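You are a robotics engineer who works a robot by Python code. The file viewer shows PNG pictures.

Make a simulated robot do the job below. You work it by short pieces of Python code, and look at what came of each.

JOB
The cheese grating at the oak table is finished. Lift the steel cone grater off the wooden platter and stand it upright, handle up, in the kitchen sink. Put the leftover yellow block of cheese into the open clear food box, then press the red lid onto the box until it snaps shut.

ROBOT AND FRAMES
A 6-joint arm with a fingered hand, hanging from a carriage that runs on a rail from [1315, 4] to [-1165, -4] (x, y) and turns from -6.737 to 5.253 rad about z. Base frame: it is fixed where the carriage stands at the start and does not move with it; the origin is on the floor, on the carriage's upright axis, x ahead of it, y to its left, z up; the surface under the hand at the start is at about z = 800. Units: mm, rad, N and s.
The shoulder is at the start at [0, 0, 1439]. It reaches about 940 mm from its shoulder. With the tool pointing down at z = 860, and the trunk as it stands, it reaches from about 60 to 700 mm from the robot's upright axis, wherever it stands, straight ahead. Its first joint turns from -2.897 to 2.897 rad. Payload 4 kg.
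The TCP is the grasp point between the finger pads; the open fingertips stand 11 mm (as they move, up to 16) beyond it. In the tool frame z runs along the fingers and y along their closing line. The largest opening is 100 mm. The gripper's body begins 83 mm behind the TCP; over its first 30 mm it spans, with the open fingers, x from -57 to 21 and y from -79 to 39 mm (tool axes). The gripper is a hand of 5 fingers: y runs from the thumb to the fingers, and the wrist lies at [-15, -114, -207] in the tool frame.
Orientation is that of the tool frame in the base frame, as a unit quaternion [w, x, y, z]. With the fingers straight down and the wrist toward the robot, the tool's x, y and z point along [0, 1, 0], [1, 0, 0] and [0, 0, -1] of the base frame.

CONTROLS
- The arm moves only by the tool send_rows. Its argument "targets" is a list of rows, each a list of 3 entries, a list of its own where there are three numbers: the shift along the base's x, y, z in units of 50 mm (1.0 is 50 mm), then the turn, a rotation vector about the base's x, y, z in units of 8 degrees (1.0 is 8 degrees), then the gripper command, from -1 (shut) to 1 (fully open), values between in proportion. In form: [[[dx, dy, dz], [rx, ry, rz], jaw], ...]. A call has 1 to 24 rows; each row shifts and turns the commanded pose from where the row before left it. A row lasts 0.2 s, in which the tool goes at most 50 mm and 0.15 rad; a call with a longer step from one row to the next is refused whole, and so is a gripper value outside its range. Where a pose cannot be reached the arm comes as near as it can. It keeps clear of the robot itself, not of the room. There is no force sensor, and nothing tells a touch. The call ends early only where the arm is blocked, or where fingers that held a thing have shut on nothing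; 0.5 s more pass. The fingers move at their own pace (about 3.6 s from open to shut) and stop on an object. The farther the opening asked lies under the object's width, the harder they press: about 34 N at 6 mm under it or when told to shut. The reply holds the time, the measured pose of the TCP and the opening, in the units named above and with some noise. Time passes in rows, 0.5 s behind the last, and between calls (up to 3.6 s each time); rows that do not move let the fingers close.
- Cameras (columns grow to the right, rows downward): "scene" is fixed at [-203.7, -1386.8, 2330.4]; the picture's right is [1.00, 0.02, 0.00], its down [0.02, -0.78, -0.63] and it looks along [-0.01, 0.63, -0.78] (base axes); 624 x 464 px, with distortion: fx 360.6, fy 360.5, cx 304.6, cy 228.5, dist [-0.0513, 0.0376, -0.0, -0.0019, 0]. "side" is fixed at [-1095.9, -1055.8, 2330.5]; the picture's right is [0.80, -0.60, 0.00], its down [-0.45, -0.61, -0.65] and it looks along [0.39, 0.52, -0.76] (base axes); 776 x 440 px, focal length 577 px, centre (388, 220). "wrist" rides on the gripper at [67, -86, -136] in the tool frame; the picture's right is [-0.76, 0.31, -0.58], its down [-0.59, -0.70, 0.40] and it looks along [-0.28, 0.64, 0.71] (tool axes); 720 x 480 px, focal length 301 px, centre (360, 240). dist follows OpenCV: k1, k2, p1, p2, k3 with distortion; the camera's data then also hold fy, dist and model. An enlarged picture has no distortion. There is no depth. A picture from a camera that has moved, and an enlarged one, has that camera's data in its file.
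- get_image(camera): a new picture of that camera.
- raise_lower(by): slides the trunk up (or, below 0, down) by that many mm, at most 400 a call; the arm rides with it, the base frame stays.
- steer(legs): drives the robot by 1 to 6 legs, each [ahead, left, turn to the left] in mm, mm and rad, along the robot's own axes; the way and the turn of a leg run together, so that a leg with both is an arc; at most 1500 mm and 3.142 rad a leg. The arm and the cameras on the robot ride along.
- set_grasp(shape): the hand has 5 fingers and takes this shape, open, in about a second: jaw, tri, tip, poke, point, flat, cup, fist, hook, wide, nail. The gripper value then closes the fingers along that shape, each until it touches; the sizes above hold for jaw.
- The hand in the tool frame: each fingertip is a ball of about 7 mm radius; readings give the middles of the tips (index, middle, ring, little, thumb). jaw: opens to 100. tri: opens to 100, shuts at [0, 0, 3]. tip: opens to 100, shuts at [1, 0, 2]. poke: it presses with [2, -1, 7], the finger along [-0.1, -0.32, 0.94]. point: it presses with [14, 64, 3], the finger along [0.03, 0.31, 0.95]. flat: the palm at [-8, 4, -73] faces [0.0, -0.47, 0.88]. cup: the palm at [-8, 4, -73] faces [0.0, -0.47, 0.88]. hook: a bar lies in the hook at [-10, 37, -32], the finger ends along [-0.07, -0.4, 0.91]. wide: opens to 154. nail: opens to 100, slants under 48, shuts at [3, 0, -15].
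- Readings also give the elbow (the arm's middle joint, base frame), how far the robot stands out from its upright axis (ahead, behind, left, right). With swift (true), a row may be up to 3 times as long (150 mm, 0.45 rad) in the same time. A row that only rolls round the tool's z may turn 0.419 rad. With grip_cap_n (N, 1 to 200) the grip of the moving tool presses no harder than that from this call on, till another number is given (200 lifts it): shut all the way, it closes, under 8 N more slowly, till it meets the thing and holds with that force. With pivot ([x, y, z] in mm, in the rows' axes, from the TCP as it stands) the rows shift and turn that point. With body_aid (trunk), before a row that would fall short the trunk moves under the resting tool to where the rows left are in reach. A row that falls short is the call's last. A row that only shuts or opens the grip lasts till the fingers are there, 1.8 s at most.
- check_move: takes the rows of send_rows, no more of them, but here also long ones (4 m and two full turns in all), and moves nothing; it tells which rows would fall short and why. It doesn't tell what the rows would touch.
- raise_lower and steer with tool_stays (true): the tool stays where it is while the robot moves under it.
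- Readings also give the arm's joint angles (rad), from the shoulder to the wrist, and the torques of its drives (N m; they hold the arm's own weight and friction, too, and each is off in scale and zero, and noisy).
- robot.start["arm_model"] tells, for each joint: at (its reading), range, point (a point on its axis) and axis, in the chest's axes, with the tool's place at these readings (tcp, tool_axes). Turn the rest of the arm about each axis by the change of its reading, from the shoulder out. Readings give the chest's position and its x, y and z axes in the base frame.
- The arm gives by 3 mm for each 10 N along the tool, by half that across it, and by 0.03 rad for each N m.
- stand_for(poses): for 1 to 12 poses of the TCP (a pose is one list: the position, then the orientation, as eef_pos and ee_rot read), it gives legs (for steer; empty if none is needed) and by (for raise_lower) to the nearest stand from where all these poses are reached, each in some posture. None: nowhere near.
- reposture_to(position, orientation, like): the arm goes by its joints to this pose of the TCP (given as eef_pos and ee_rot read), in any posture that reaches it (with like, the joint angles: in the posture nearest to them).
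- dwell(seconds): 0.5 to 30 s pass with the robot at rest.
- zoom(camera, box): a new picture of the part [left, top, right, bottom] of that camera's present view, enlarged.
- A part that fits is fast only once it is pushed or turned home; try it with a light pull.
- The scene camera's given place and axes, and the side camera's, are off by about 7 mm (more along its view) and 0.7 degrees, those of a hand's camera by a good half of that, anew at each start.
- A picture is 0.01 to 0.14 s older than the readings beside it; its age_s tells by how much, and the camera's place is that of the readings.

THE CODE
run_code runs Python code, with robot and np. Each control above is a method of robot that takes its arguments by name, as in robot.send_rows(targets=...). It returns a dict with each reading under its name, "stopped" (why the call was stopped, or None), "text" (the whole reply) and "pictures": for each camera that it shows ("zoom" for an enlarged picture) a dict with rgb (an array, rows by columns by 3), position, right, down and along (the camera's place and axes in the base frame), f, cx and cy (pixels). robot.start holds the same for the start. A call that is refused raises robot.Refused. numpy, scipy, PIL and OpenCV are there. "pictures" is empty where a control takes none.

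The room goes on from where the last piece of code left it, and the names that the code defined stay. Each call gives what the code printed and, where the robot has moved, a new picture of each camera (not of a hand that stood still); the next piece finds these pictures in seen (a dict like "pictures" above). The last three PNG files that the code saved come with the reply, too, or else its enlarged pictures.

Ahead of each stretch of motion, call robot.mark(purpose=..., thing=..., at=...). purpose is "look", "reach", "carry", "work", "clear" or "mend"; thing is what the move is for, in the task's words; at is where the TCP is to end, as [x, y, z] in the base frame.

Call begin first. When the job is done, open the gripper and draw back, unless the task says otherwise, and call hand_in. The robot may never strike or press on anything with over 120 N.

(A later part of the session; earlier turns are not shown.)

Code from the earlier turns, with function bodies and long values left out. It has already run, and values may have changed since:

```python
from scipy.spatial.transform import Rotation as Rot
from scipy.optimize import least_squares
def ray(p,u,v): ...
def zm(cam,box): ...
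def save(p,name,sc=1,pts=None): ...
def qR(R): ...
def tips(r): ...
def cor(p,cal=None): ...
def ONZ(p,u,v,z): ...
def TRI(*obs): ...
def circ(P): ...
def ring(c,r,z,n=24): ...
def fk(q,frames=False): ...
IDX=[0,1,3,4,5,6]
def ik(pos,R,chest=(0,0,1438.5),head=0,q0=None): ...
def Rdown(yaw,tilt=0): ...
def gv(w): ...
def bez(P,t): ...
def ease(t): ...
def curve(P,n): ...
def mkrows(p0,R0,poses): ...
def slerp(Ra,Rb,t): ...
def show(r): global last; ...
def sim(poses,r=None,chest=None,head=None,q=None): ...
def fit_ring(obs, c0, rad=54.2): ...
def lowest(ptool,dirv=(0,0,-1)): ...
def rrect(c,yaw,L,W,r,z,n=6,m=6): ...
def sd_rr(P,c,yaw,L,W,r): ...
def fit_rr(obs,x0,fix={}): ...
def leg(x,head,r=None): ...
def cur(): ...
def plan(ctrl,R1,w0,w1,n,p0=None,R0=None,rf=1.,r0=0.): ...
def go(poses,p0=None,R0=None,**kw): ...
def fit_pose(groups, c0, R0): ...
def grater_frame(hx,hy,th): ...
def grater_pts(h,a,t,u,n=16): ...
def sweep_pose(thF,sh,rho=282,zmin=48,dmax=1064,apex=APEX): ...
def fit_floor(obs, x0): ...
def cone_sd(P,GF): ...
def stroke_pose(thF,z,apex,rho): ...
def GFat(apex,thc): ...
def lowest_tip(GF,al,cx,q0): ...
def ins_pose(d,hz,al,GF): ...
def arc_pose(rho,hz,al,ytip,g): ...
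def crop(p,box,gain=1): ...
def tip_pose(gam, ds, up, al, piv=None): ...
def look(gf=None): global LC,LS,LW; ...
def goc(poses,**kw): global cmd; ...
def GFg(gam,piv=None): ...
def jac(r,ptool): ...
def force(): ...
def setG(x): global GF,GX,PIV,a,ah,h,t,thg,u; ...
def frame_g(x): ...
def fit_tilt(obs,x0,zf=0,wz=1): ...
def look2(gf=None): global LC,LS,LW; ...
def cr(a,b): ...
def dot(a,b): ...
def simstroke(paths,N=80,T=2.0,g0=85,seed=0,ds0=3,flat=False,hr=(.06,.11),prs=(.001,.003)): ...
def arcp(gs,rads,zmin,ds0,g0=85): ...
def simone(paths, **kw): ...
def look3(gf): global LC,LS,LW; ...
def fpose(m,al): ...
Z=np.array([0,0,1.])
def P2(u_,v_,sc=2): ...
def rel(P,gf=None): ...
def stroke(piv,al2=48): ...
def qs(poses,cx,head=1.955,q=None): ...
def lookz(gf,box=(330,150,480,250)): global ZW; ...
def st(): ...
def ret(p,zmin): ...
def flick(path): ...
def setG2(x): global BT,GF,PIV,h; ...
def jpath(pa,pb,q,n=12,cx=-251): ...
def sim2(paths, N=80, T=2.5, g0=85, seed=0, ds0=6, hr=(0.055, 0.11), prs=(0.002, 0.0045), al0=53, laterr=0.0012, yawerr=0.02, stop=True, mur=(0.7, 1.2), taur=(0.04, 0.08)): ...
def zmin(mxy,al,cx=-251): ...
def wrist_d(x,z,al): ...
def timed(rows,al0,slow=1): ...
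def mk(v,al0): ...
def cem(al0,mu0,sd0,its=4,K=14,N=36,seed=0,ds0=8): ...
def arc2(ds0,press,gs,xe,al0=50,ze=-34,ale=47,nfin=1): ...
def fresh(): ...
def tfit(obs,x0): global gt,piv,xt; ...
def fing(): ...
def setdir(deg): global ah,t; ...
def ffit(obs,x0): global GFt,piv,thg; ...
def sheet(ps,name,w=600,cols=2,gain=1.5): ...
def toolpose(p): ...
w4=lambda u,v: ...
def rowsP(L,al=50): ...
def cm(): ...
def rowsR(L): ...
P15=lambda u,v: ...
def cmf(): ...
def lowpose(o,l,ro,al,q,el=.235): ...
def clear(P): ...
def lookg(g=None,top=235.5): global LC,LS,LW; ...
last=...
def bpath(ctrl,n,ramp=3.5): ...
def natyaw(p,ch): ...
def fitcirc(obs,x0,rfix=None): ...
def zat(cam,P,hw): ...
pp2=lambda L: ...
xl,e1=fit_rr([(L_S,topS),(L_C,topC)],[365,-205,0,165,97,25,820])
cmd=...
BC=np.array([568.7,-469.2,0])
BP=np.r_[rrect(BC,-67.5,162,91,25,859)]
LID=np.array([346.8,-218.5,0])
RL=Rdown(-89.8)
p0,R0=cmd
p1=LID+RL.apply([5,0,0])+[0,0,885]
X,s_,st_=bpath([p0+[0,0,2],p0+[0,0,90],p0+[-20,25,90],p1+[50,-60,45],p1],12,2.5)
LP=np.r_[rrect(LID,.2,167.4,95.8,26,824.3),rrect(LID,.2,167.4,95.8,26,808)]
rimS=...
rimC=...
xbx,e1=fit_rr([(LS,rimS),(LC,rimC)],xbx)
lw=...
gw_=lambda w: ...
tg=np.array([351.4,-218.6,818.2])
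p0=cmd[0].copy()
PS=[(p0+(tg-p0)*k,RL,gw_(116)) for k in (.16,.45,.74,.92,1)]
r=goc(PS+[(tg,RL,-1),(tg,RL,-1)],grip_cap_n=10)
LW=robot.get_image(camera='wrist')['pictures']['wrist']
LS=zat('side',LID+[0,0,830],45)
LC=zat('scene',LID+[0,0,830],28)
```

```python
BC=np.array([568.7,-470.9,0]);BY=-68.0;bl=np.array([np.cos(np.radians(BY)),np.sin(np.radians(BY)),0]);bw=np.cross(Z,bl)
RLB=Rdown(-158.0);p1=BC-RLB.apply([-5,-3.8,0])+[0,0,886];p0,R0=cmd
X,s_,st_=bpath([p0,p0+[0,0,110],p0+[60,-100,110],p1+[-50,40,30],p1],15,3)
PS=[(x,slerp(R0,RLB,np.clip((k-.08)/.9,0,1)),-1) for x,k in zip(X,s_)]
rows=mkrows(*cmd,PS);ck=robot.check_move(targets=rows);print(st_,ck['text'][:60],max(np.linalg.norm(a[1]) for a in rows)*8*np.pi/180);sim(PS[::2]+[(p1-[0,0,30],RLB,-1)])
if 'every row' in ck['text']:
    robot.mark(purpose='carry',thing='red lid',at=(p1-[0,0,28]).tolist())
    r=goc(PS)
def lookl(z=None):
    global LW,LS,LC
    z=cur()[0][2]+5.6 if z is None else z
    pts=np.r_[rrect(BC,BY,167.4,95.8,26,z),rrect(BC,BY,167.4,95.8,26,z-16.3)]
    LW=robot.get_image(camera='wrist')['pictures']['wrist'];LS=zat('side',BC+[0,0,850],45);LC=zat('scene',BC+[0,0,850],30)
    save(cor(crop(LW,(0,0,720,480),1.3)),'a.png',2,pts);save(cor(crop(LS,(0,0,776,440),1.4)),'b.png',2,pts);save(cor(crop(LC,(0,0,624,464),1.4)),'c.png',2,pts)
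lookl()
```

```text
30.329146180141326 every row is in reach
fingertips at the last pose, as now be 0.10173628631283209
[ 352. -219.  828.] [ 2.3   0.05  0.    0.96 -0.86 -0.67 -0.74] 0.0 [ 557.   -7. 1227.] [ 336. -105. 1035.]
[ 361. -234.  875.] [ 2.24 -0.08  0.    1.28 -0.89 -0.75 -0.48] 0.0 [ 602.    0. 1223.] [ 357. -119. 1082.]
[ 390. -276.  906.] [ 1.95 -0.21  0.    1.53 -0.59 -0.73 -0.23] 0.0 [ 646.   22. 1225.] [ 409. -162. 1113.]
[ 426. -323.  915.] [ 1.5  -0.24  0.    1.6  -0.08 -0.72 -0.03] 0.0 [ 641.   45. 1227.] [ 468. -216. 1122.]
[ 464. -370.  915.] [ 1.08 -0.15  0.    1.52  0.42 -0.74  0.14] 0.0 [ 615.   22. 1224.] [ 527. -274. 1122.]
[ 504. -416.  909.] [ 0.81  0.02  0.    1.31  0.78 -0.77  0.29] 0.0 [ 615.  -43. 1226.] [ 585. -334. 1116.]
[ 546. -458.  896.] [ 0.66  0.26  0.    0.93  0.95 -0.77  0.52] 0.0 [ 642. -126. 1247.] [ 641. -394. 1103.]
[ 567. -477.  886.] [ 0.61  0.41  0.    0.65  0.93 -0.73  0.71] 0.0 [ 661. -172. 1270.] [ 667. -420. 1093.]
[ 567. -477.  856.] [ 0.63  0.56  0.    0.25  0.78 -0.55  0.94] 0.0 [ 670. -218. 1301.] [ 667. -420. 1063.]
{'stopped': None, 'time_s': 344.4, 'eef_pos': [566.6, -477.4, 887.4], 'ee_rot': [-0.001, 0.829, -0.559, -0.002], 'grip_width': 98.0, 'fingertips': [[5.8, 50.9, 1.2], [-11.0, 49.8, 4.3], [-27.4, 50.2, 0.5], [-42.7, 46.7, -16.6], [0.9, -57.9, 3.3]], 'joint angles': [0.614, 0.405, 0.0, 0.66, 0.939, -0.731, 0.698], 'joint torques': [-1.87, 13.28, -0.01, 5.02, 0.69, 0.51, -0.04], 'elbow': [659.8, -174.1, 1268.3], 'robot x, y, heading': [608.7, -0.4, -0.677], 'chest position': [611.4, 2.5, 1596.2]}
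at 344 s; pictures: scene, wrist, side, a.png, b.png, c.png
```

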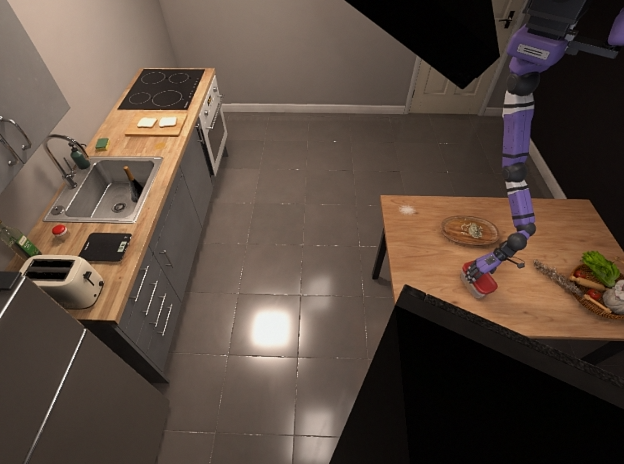

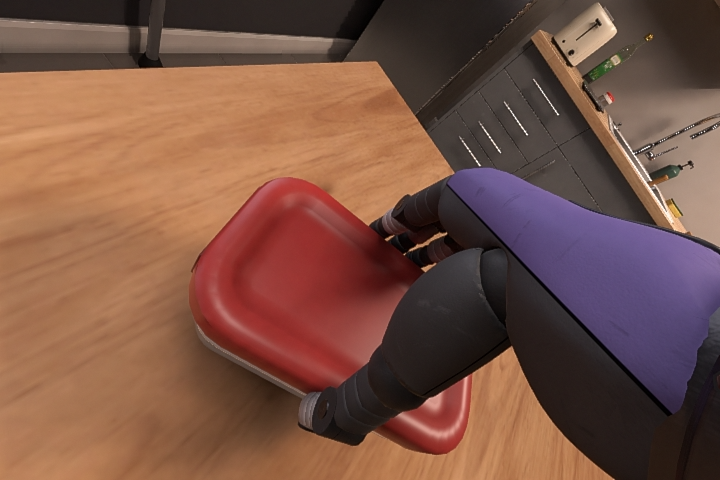

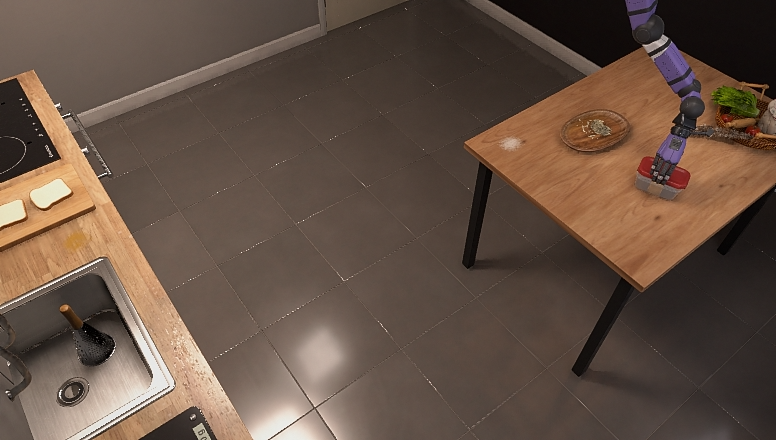

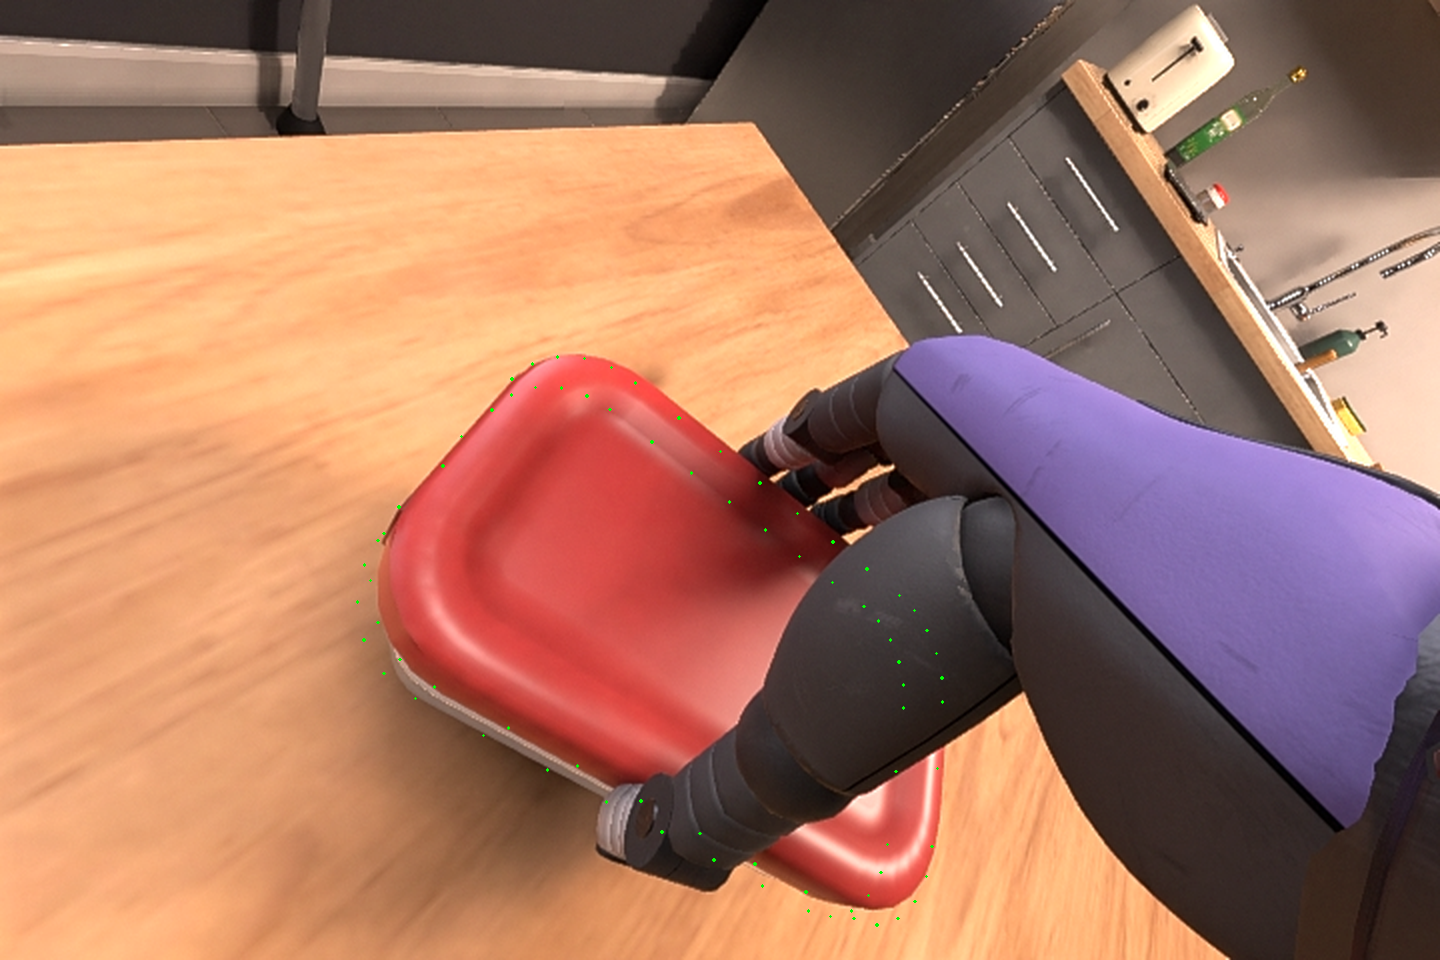

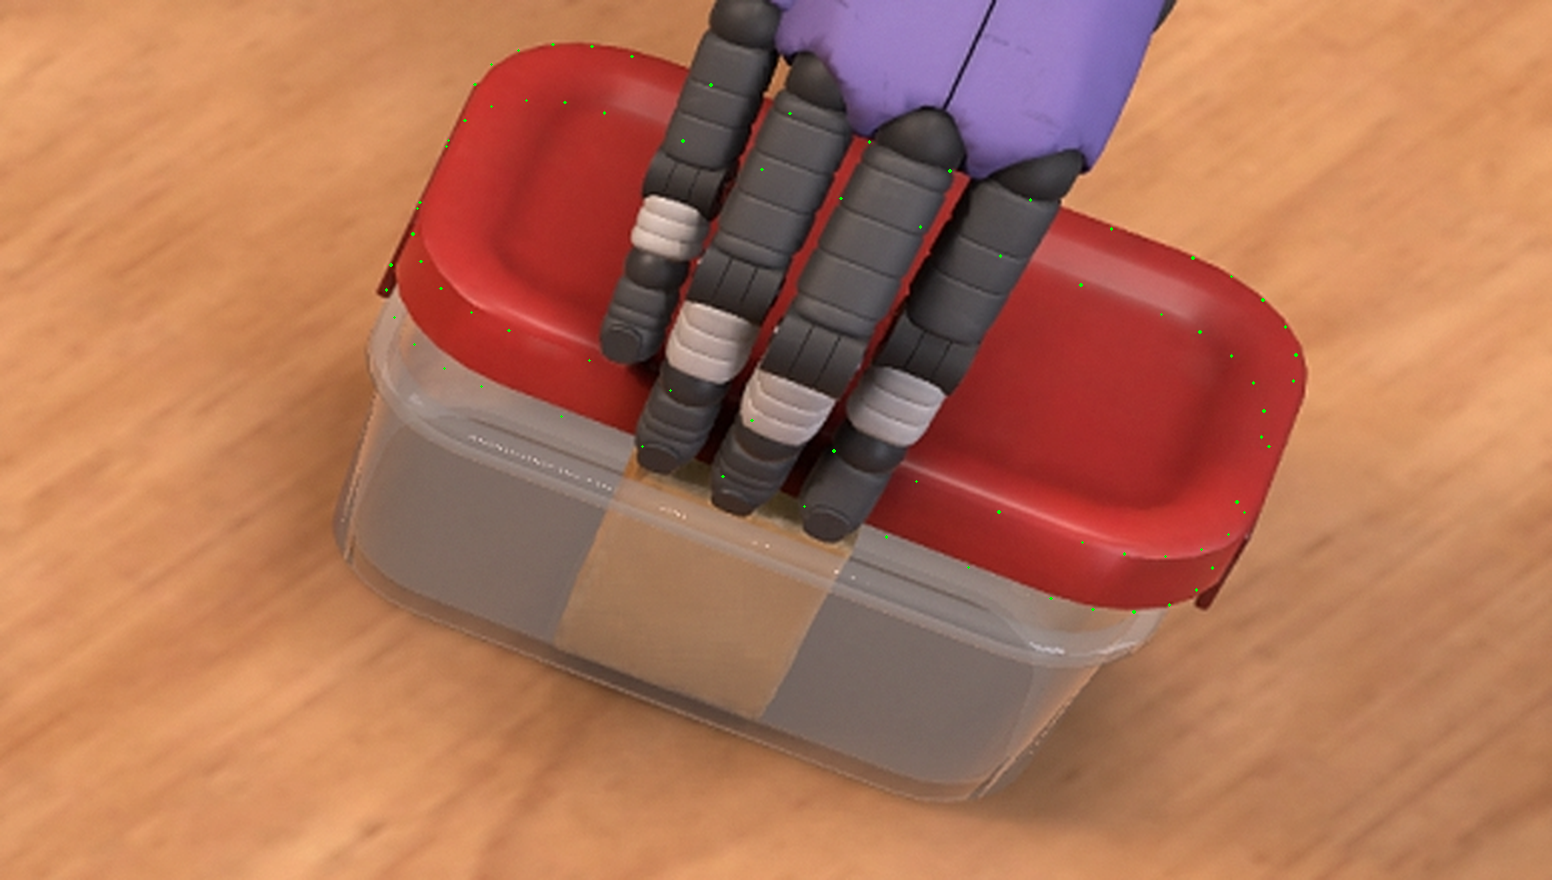

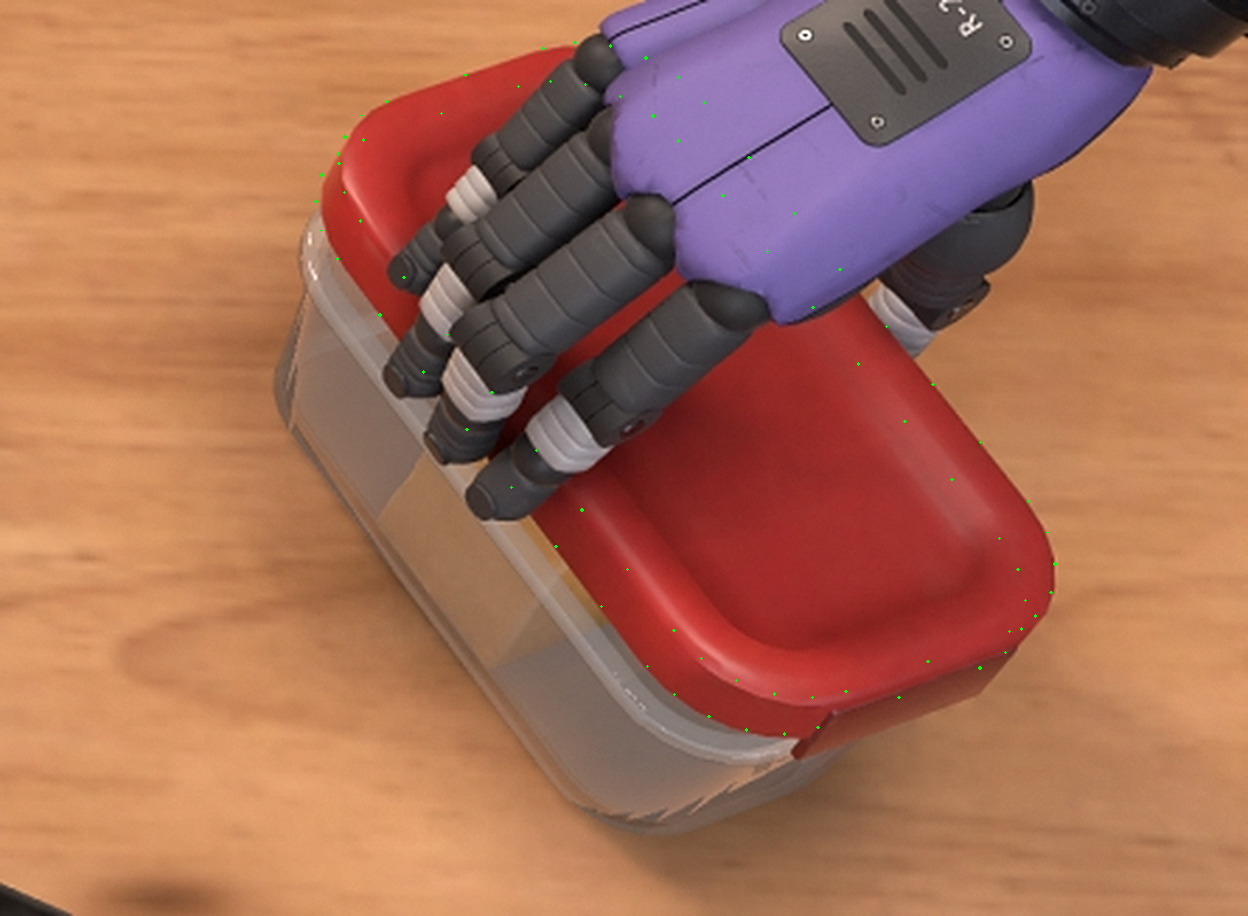

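```python
def fitlid(top,bot,x0):
    def f(x):
        R=Rot.from_rotvec([x[4],x[5],0])*Rot.from_euler('z',x[3],degrees=True);out=[]
        for obs,dz in ((top,0),(bot,-16.4)):
            for p,uv in obs:
                q=cor(p)
                for u_,v_ in uv:
                    o,d=ray(q,u_,v_);o=R.inv().apply(o-x[:3]);d=R.inv().apply(d);P=o+d*(dz-o[2])/d[2]
                    out.append(sd_rr(P[None],np.zeros(2),0,167.4,95.8,26.5)[0])
        return np.r_[out,x[4]*10,x[5]*10]
    s=least_squares(f,x0);x=s.x;d=x[:3]-BC;rv=np.r_[x[4:6],0]
    print('along %.1f across %.1f z %.1f yaw %.2f tilt about long %.2f about cross %.2f res %.1f'%(d@bl,d@bw,x[2],x[3]-BY,np.degrees(rv@bl),np.degrees(rv@bw),np.abs(s.fun).max()));return x
tS=pp2([(445,150),(474,88),(495,63),(530,47),(570,42),(630,50),(680,64),(1075,210),(1190,254),(1255,290),(1292,330),(1307,372),(1298,412),(1272,475),(1240,530),(1200,551),(1160,558)])
bS=pp2([(396,283),(412,322),(445,356),(490,380),(560,408),(625,433),(880,528),(970,563),(1050,593),(1100,606),(1140,608),(1180,601)])
tC=pp2([(342,152),(357,123),(387,101),(465,74),(545,48),(935,380),(982,440),(1028,500),(1049,538),(1055,575),(1044,608),(1015,638)])
bC=pp2([(323,210),(328,240),(345,267),(385,320),(540,527),(600,610),(648,673),(680,704),(715,724),(755,736),(785,738)])
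xL=fitlid([(LS,tS),(LC,tC)],[(LS,bS),(LC,bC)],[*BC[:2],893,BY,0,0])
```

```text
along 1.5 across -1.6 z 895.6 yaw -0.07 tilt about long -0.16 about cross 0.54 res 1.4
at 344 s; pictures: none, as the robot has not moved
```

```python
EW=zm('wrist',[170,300,320,400]);save(crop(EW,(0,0,720,480),1.4),'a.png',2)
EW2=zm('wrist',[360,390,480,470]);save(crop(EW2,(0,0,720,480),1.4),'b.png',2)
```

```text
at 344 s; pictures: a.png, b.png
```

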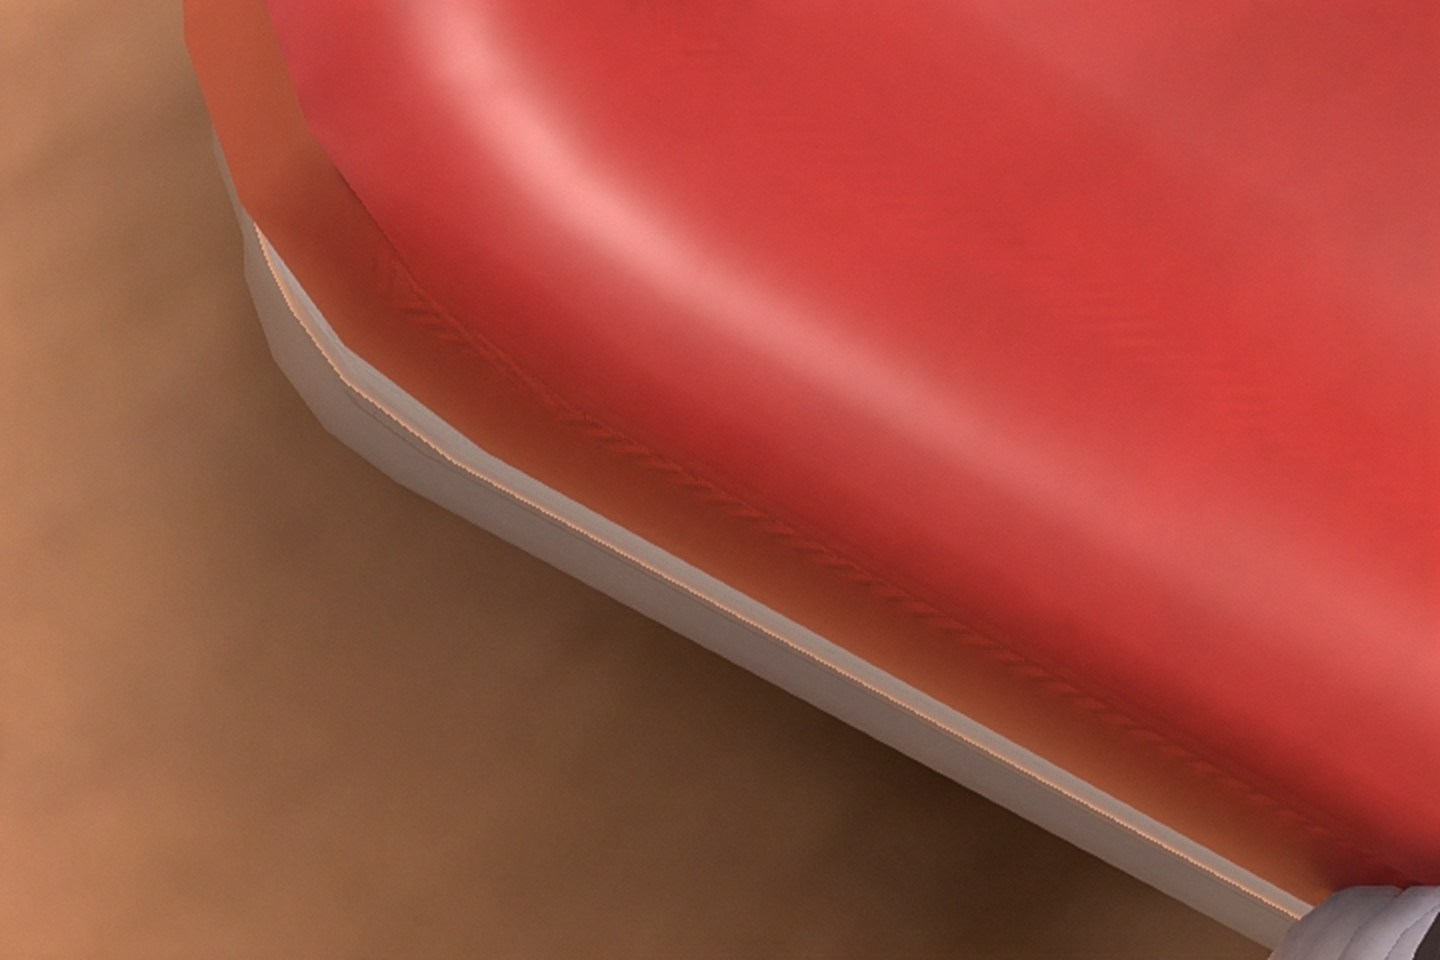

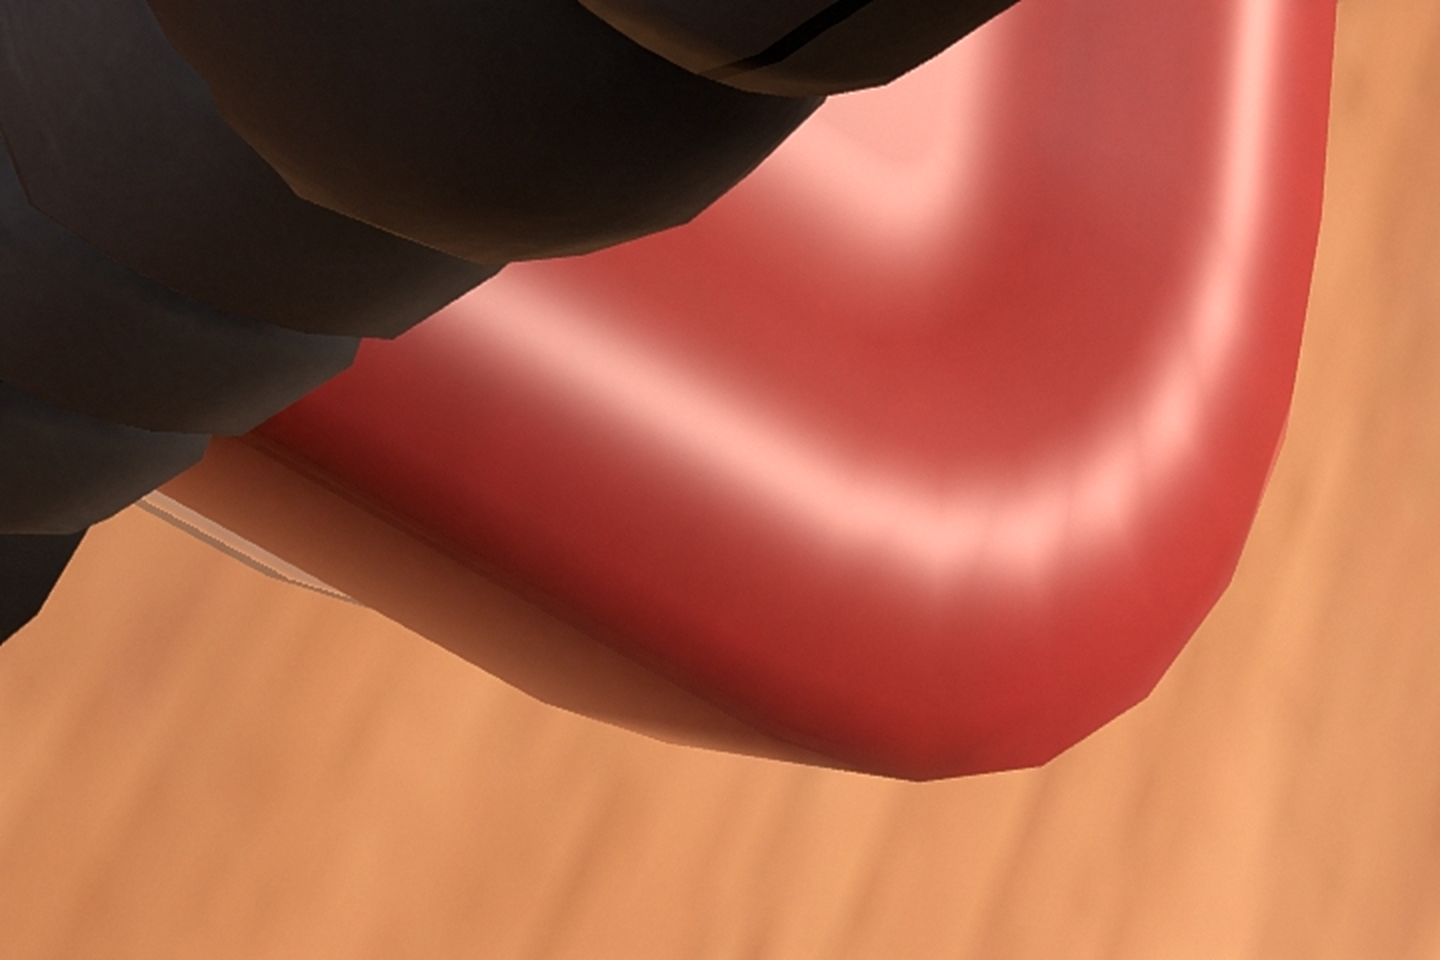

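```python
def ab(p,q,z):
    d=ONZ(p,*P2(*q),z)-BC;return np.round([d@bl,d@bw],1)
print('lid',[ab(EW,q,878) for q in [(184,42),(238,200),(345,349),(483,451),(1315,908)]],ab(EW2,(545,702),878))
print('rim low',[ab(EW,q,856) for q in [(212,135),(352,402),(458,476),(1290,925)]],ab(EW2,(270,578),856))
print('rim top',[ab(EW,q,859) for q in [(280,285),(350,385),(458,462),(1298,917)]],ab(EW2,(283,575),859))
print('bottom',[ab(EW,q,804.5) for q in [(245,272),(273,358),(328,431),(397,482),(1270,950)]])
d=np.array(cor(EW)['position'])-BC;print(d@bl,d@bw,d[2])
```

```text
lid [array([74.5, 36.7]), array([68.6, 41.2]), array([61.3, 44.3]), array([53.9, 45.2]), array([ 8.2, 45.1])] [-56.7  45. ]
rim low [array([70.9, 33.7]), array([57.7, 41.2]), array([51.3, 41.9]), array([-0.7, 41.6])] [-57.8  41.2]
rim top [array([64. , 38.9]), array([58.5, 41.3]), array([52.1, 42. ]), array([ 0.4, 41.7])] [-56.2  41.5]
bottom [array([63.3, 26.5]), array([58.7, 30.1]), array([53.2, 32.4]), array([47.7, 33. ]), array([-23. ,  32.8])]
72.93401499822416 76.61086778021844 1020.9308419365517
at 344 s; pictures: none, as the robot has not moved
```

```python
pb=cur()[0];cb=np.array(last['chest position'])
r=robot.raise_lower(by=-15);show(r);cmd=(cmd[0]+[0,0,last['chest position'][2]-cb[2]],cmd[1])
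lookl()
EW=zm('wrist',[170,300,320,400]);save(crop(EW,(0,0,720,480),1.4),'a.png',2)
```

```text
{'stopped': None, 'time_s': 345.1, 'eef_pos': [566.2, -476.2, 873.2], 'ee_rot': [-0.001, 0.83, -0.558, -0.003], 'grip_width': 98.3, 'fingertips': [[5.8, 50.9, 1.2], [-11.0, 49.8, 4.3], [-27.4, 50.2, 0.5], [-42.7, 46.7, -16.6], [-0.3, -57.7, 3.0]], 'joint angles': [0.616, 0.405, 0.0, 0.66, 0.939, -0.731, 0.696], 'joint torques': [-2.89, 13.53, -0.58, 5.33, 0.68, 0.58, 0.01], 'elbow': [660.9, -172.7, 1253.9], 'robot x, y, heading': [608.7, -0.4, -0.677], 'chest position': [612.6, 2.3, 1581.6]}
at 345 s; pictures: scene, wrist, side, b.png, c.png, a.png
```

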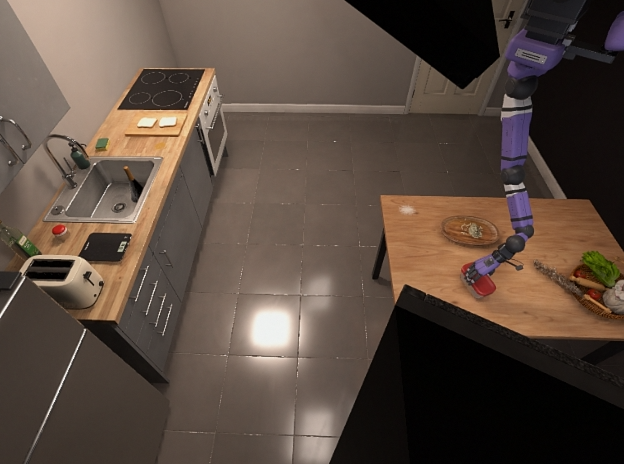

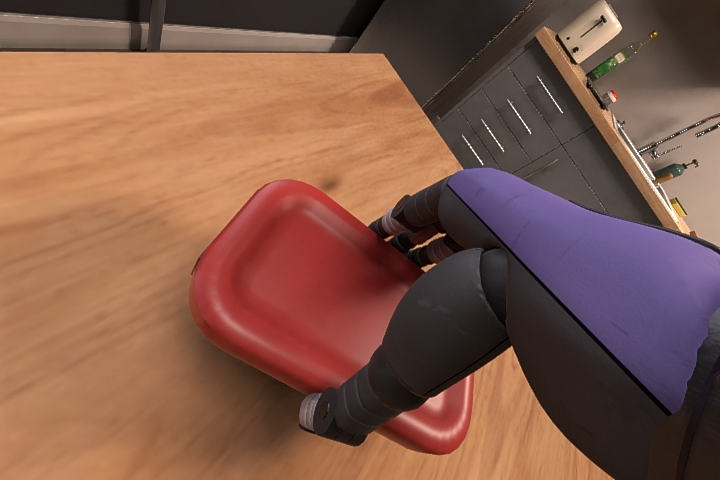

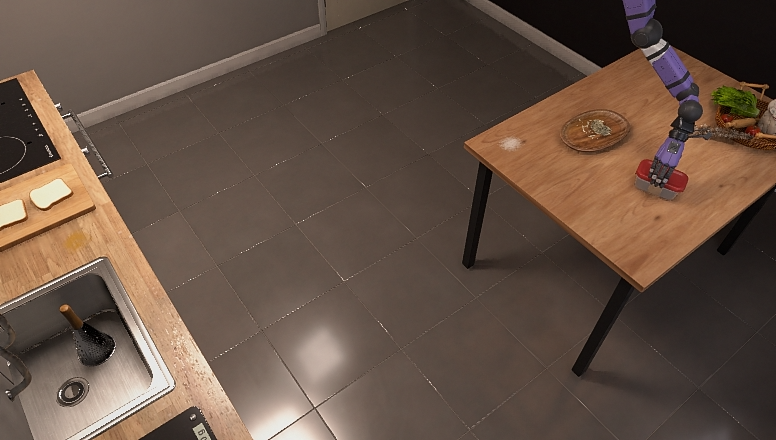

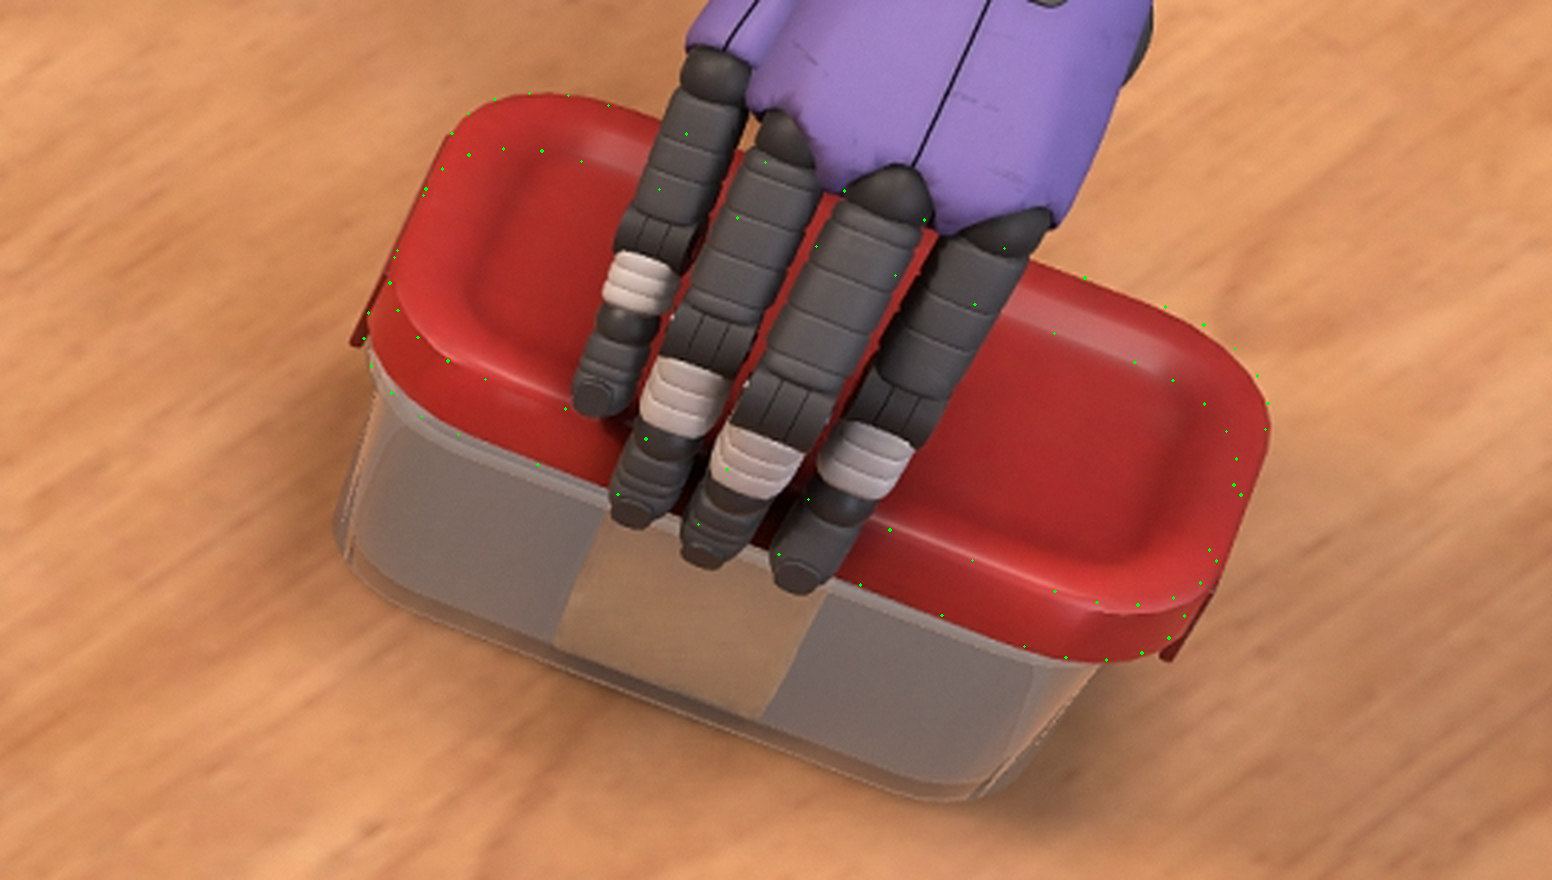

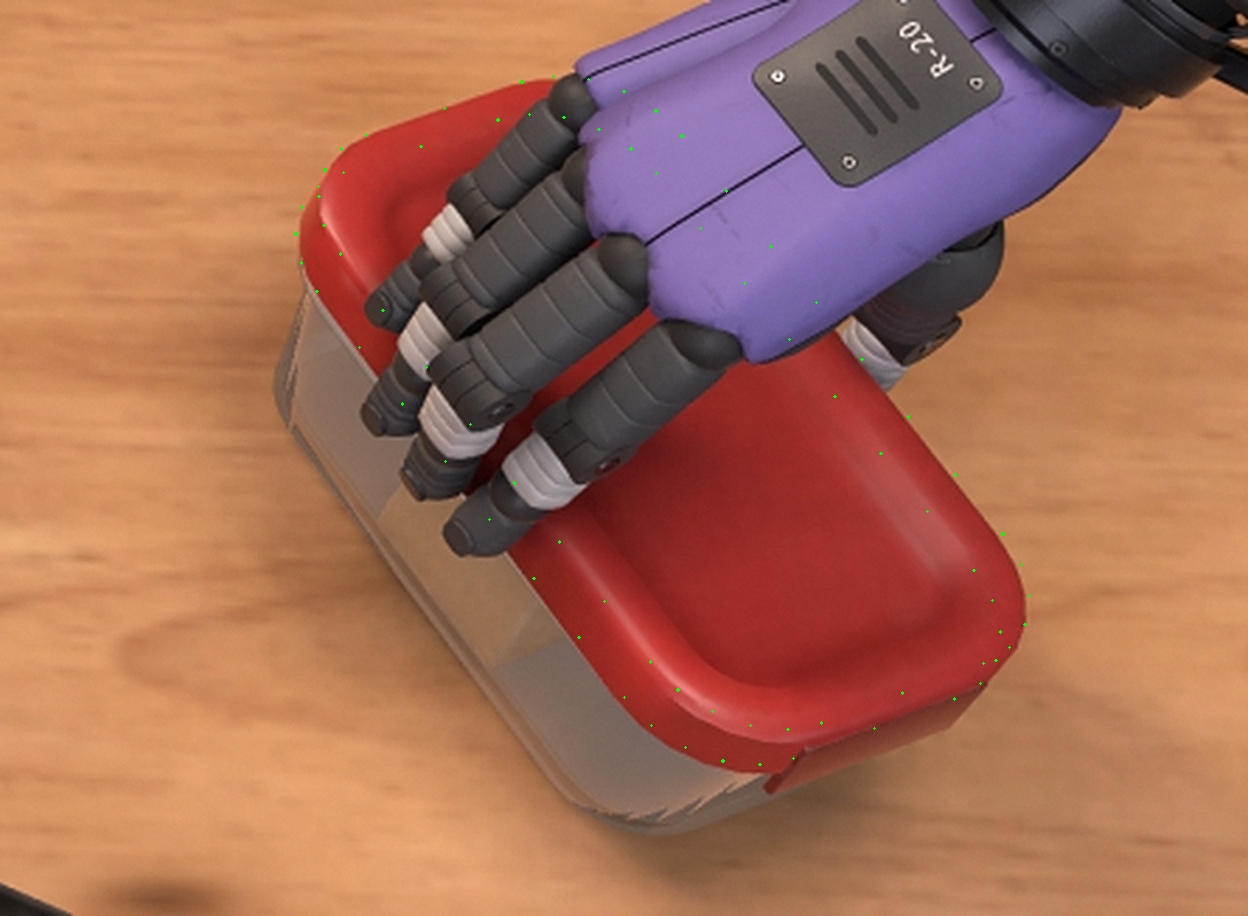

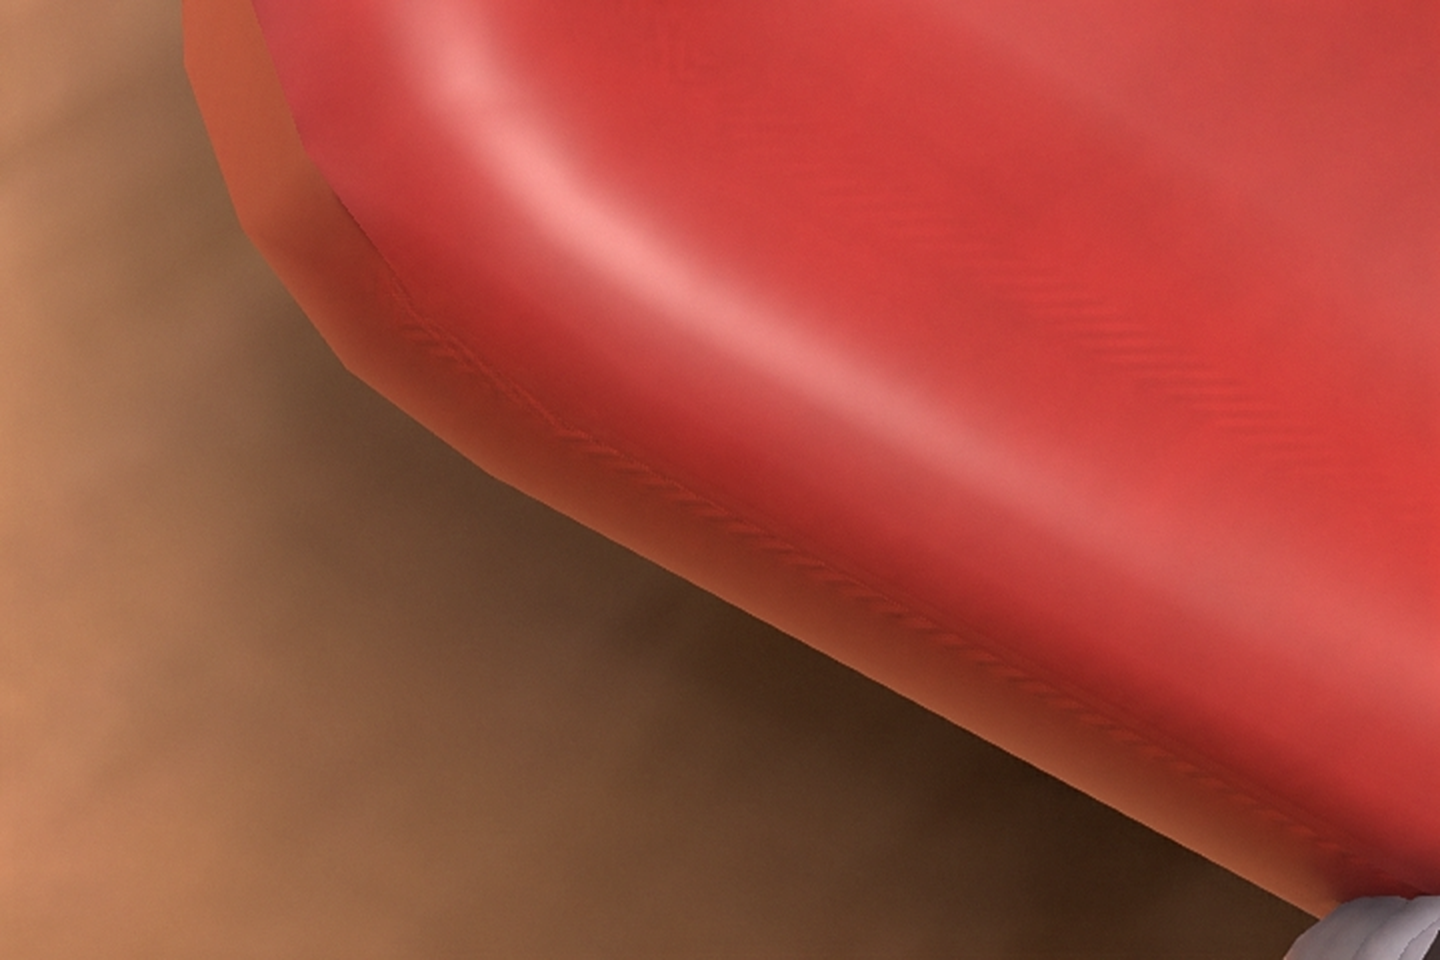

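```python
free=np.array(last['joint torques'])[IDX];cb=np.array(last['chest position'])
r=robot.raise_lower(by=-10);show(r);cmd=(cmd[0]+[0,0,last['chest position'][2]-cb[2]],cmd[1])
def F(pt=np.zeros(3)):
    J=jac(last,np.array(pt,float));dt=np.array(last['joint torques'])[IDX]-free;w=np.array([.5,.7,1,4,4,4.])
    f=np.linalg.lstsq(J*w[:,None],dt*w,rcond=None)[0];print('force along %.1f across %.1f down %.1f'%(f@bl,f@bw,-f[2]))
F();lookl()
```

```text
{'stopped': None, 'time_s': 345.8, 'eef_pos': [567.7, -477.3, 864.0], 'ee_rot': [-0.001, 0.83, -0.558, -0.003], 'grip_width': 99.1, 'fingertips': [[6.0, 51.4, 1.6], [-11.0, 49.8, 4.3], [-27.4, 50.2, 0.5], [-42.7, 46.7, -16.6], [-0.3, -58.3, 1.6]], 'joint angles': [0.614, 0.405, 0.0, 0.668, 0.944, -0.737, 0.689], 'joint torques': [-1.75, 12.42, -0.2, 3.33, -0.01, 0.42, 0.08], 'elbow': [659.2, -170.4, 1247.1], 'robot x, y, heading': [608.7, -0.4, -0.677], 'chest position': [612.2, 1.8, 1572.2]}
force along 2.0 across -2.3 down 8.3
at 346 s; pictures: scene, wrist, side, a.png, b.png, c.png
```

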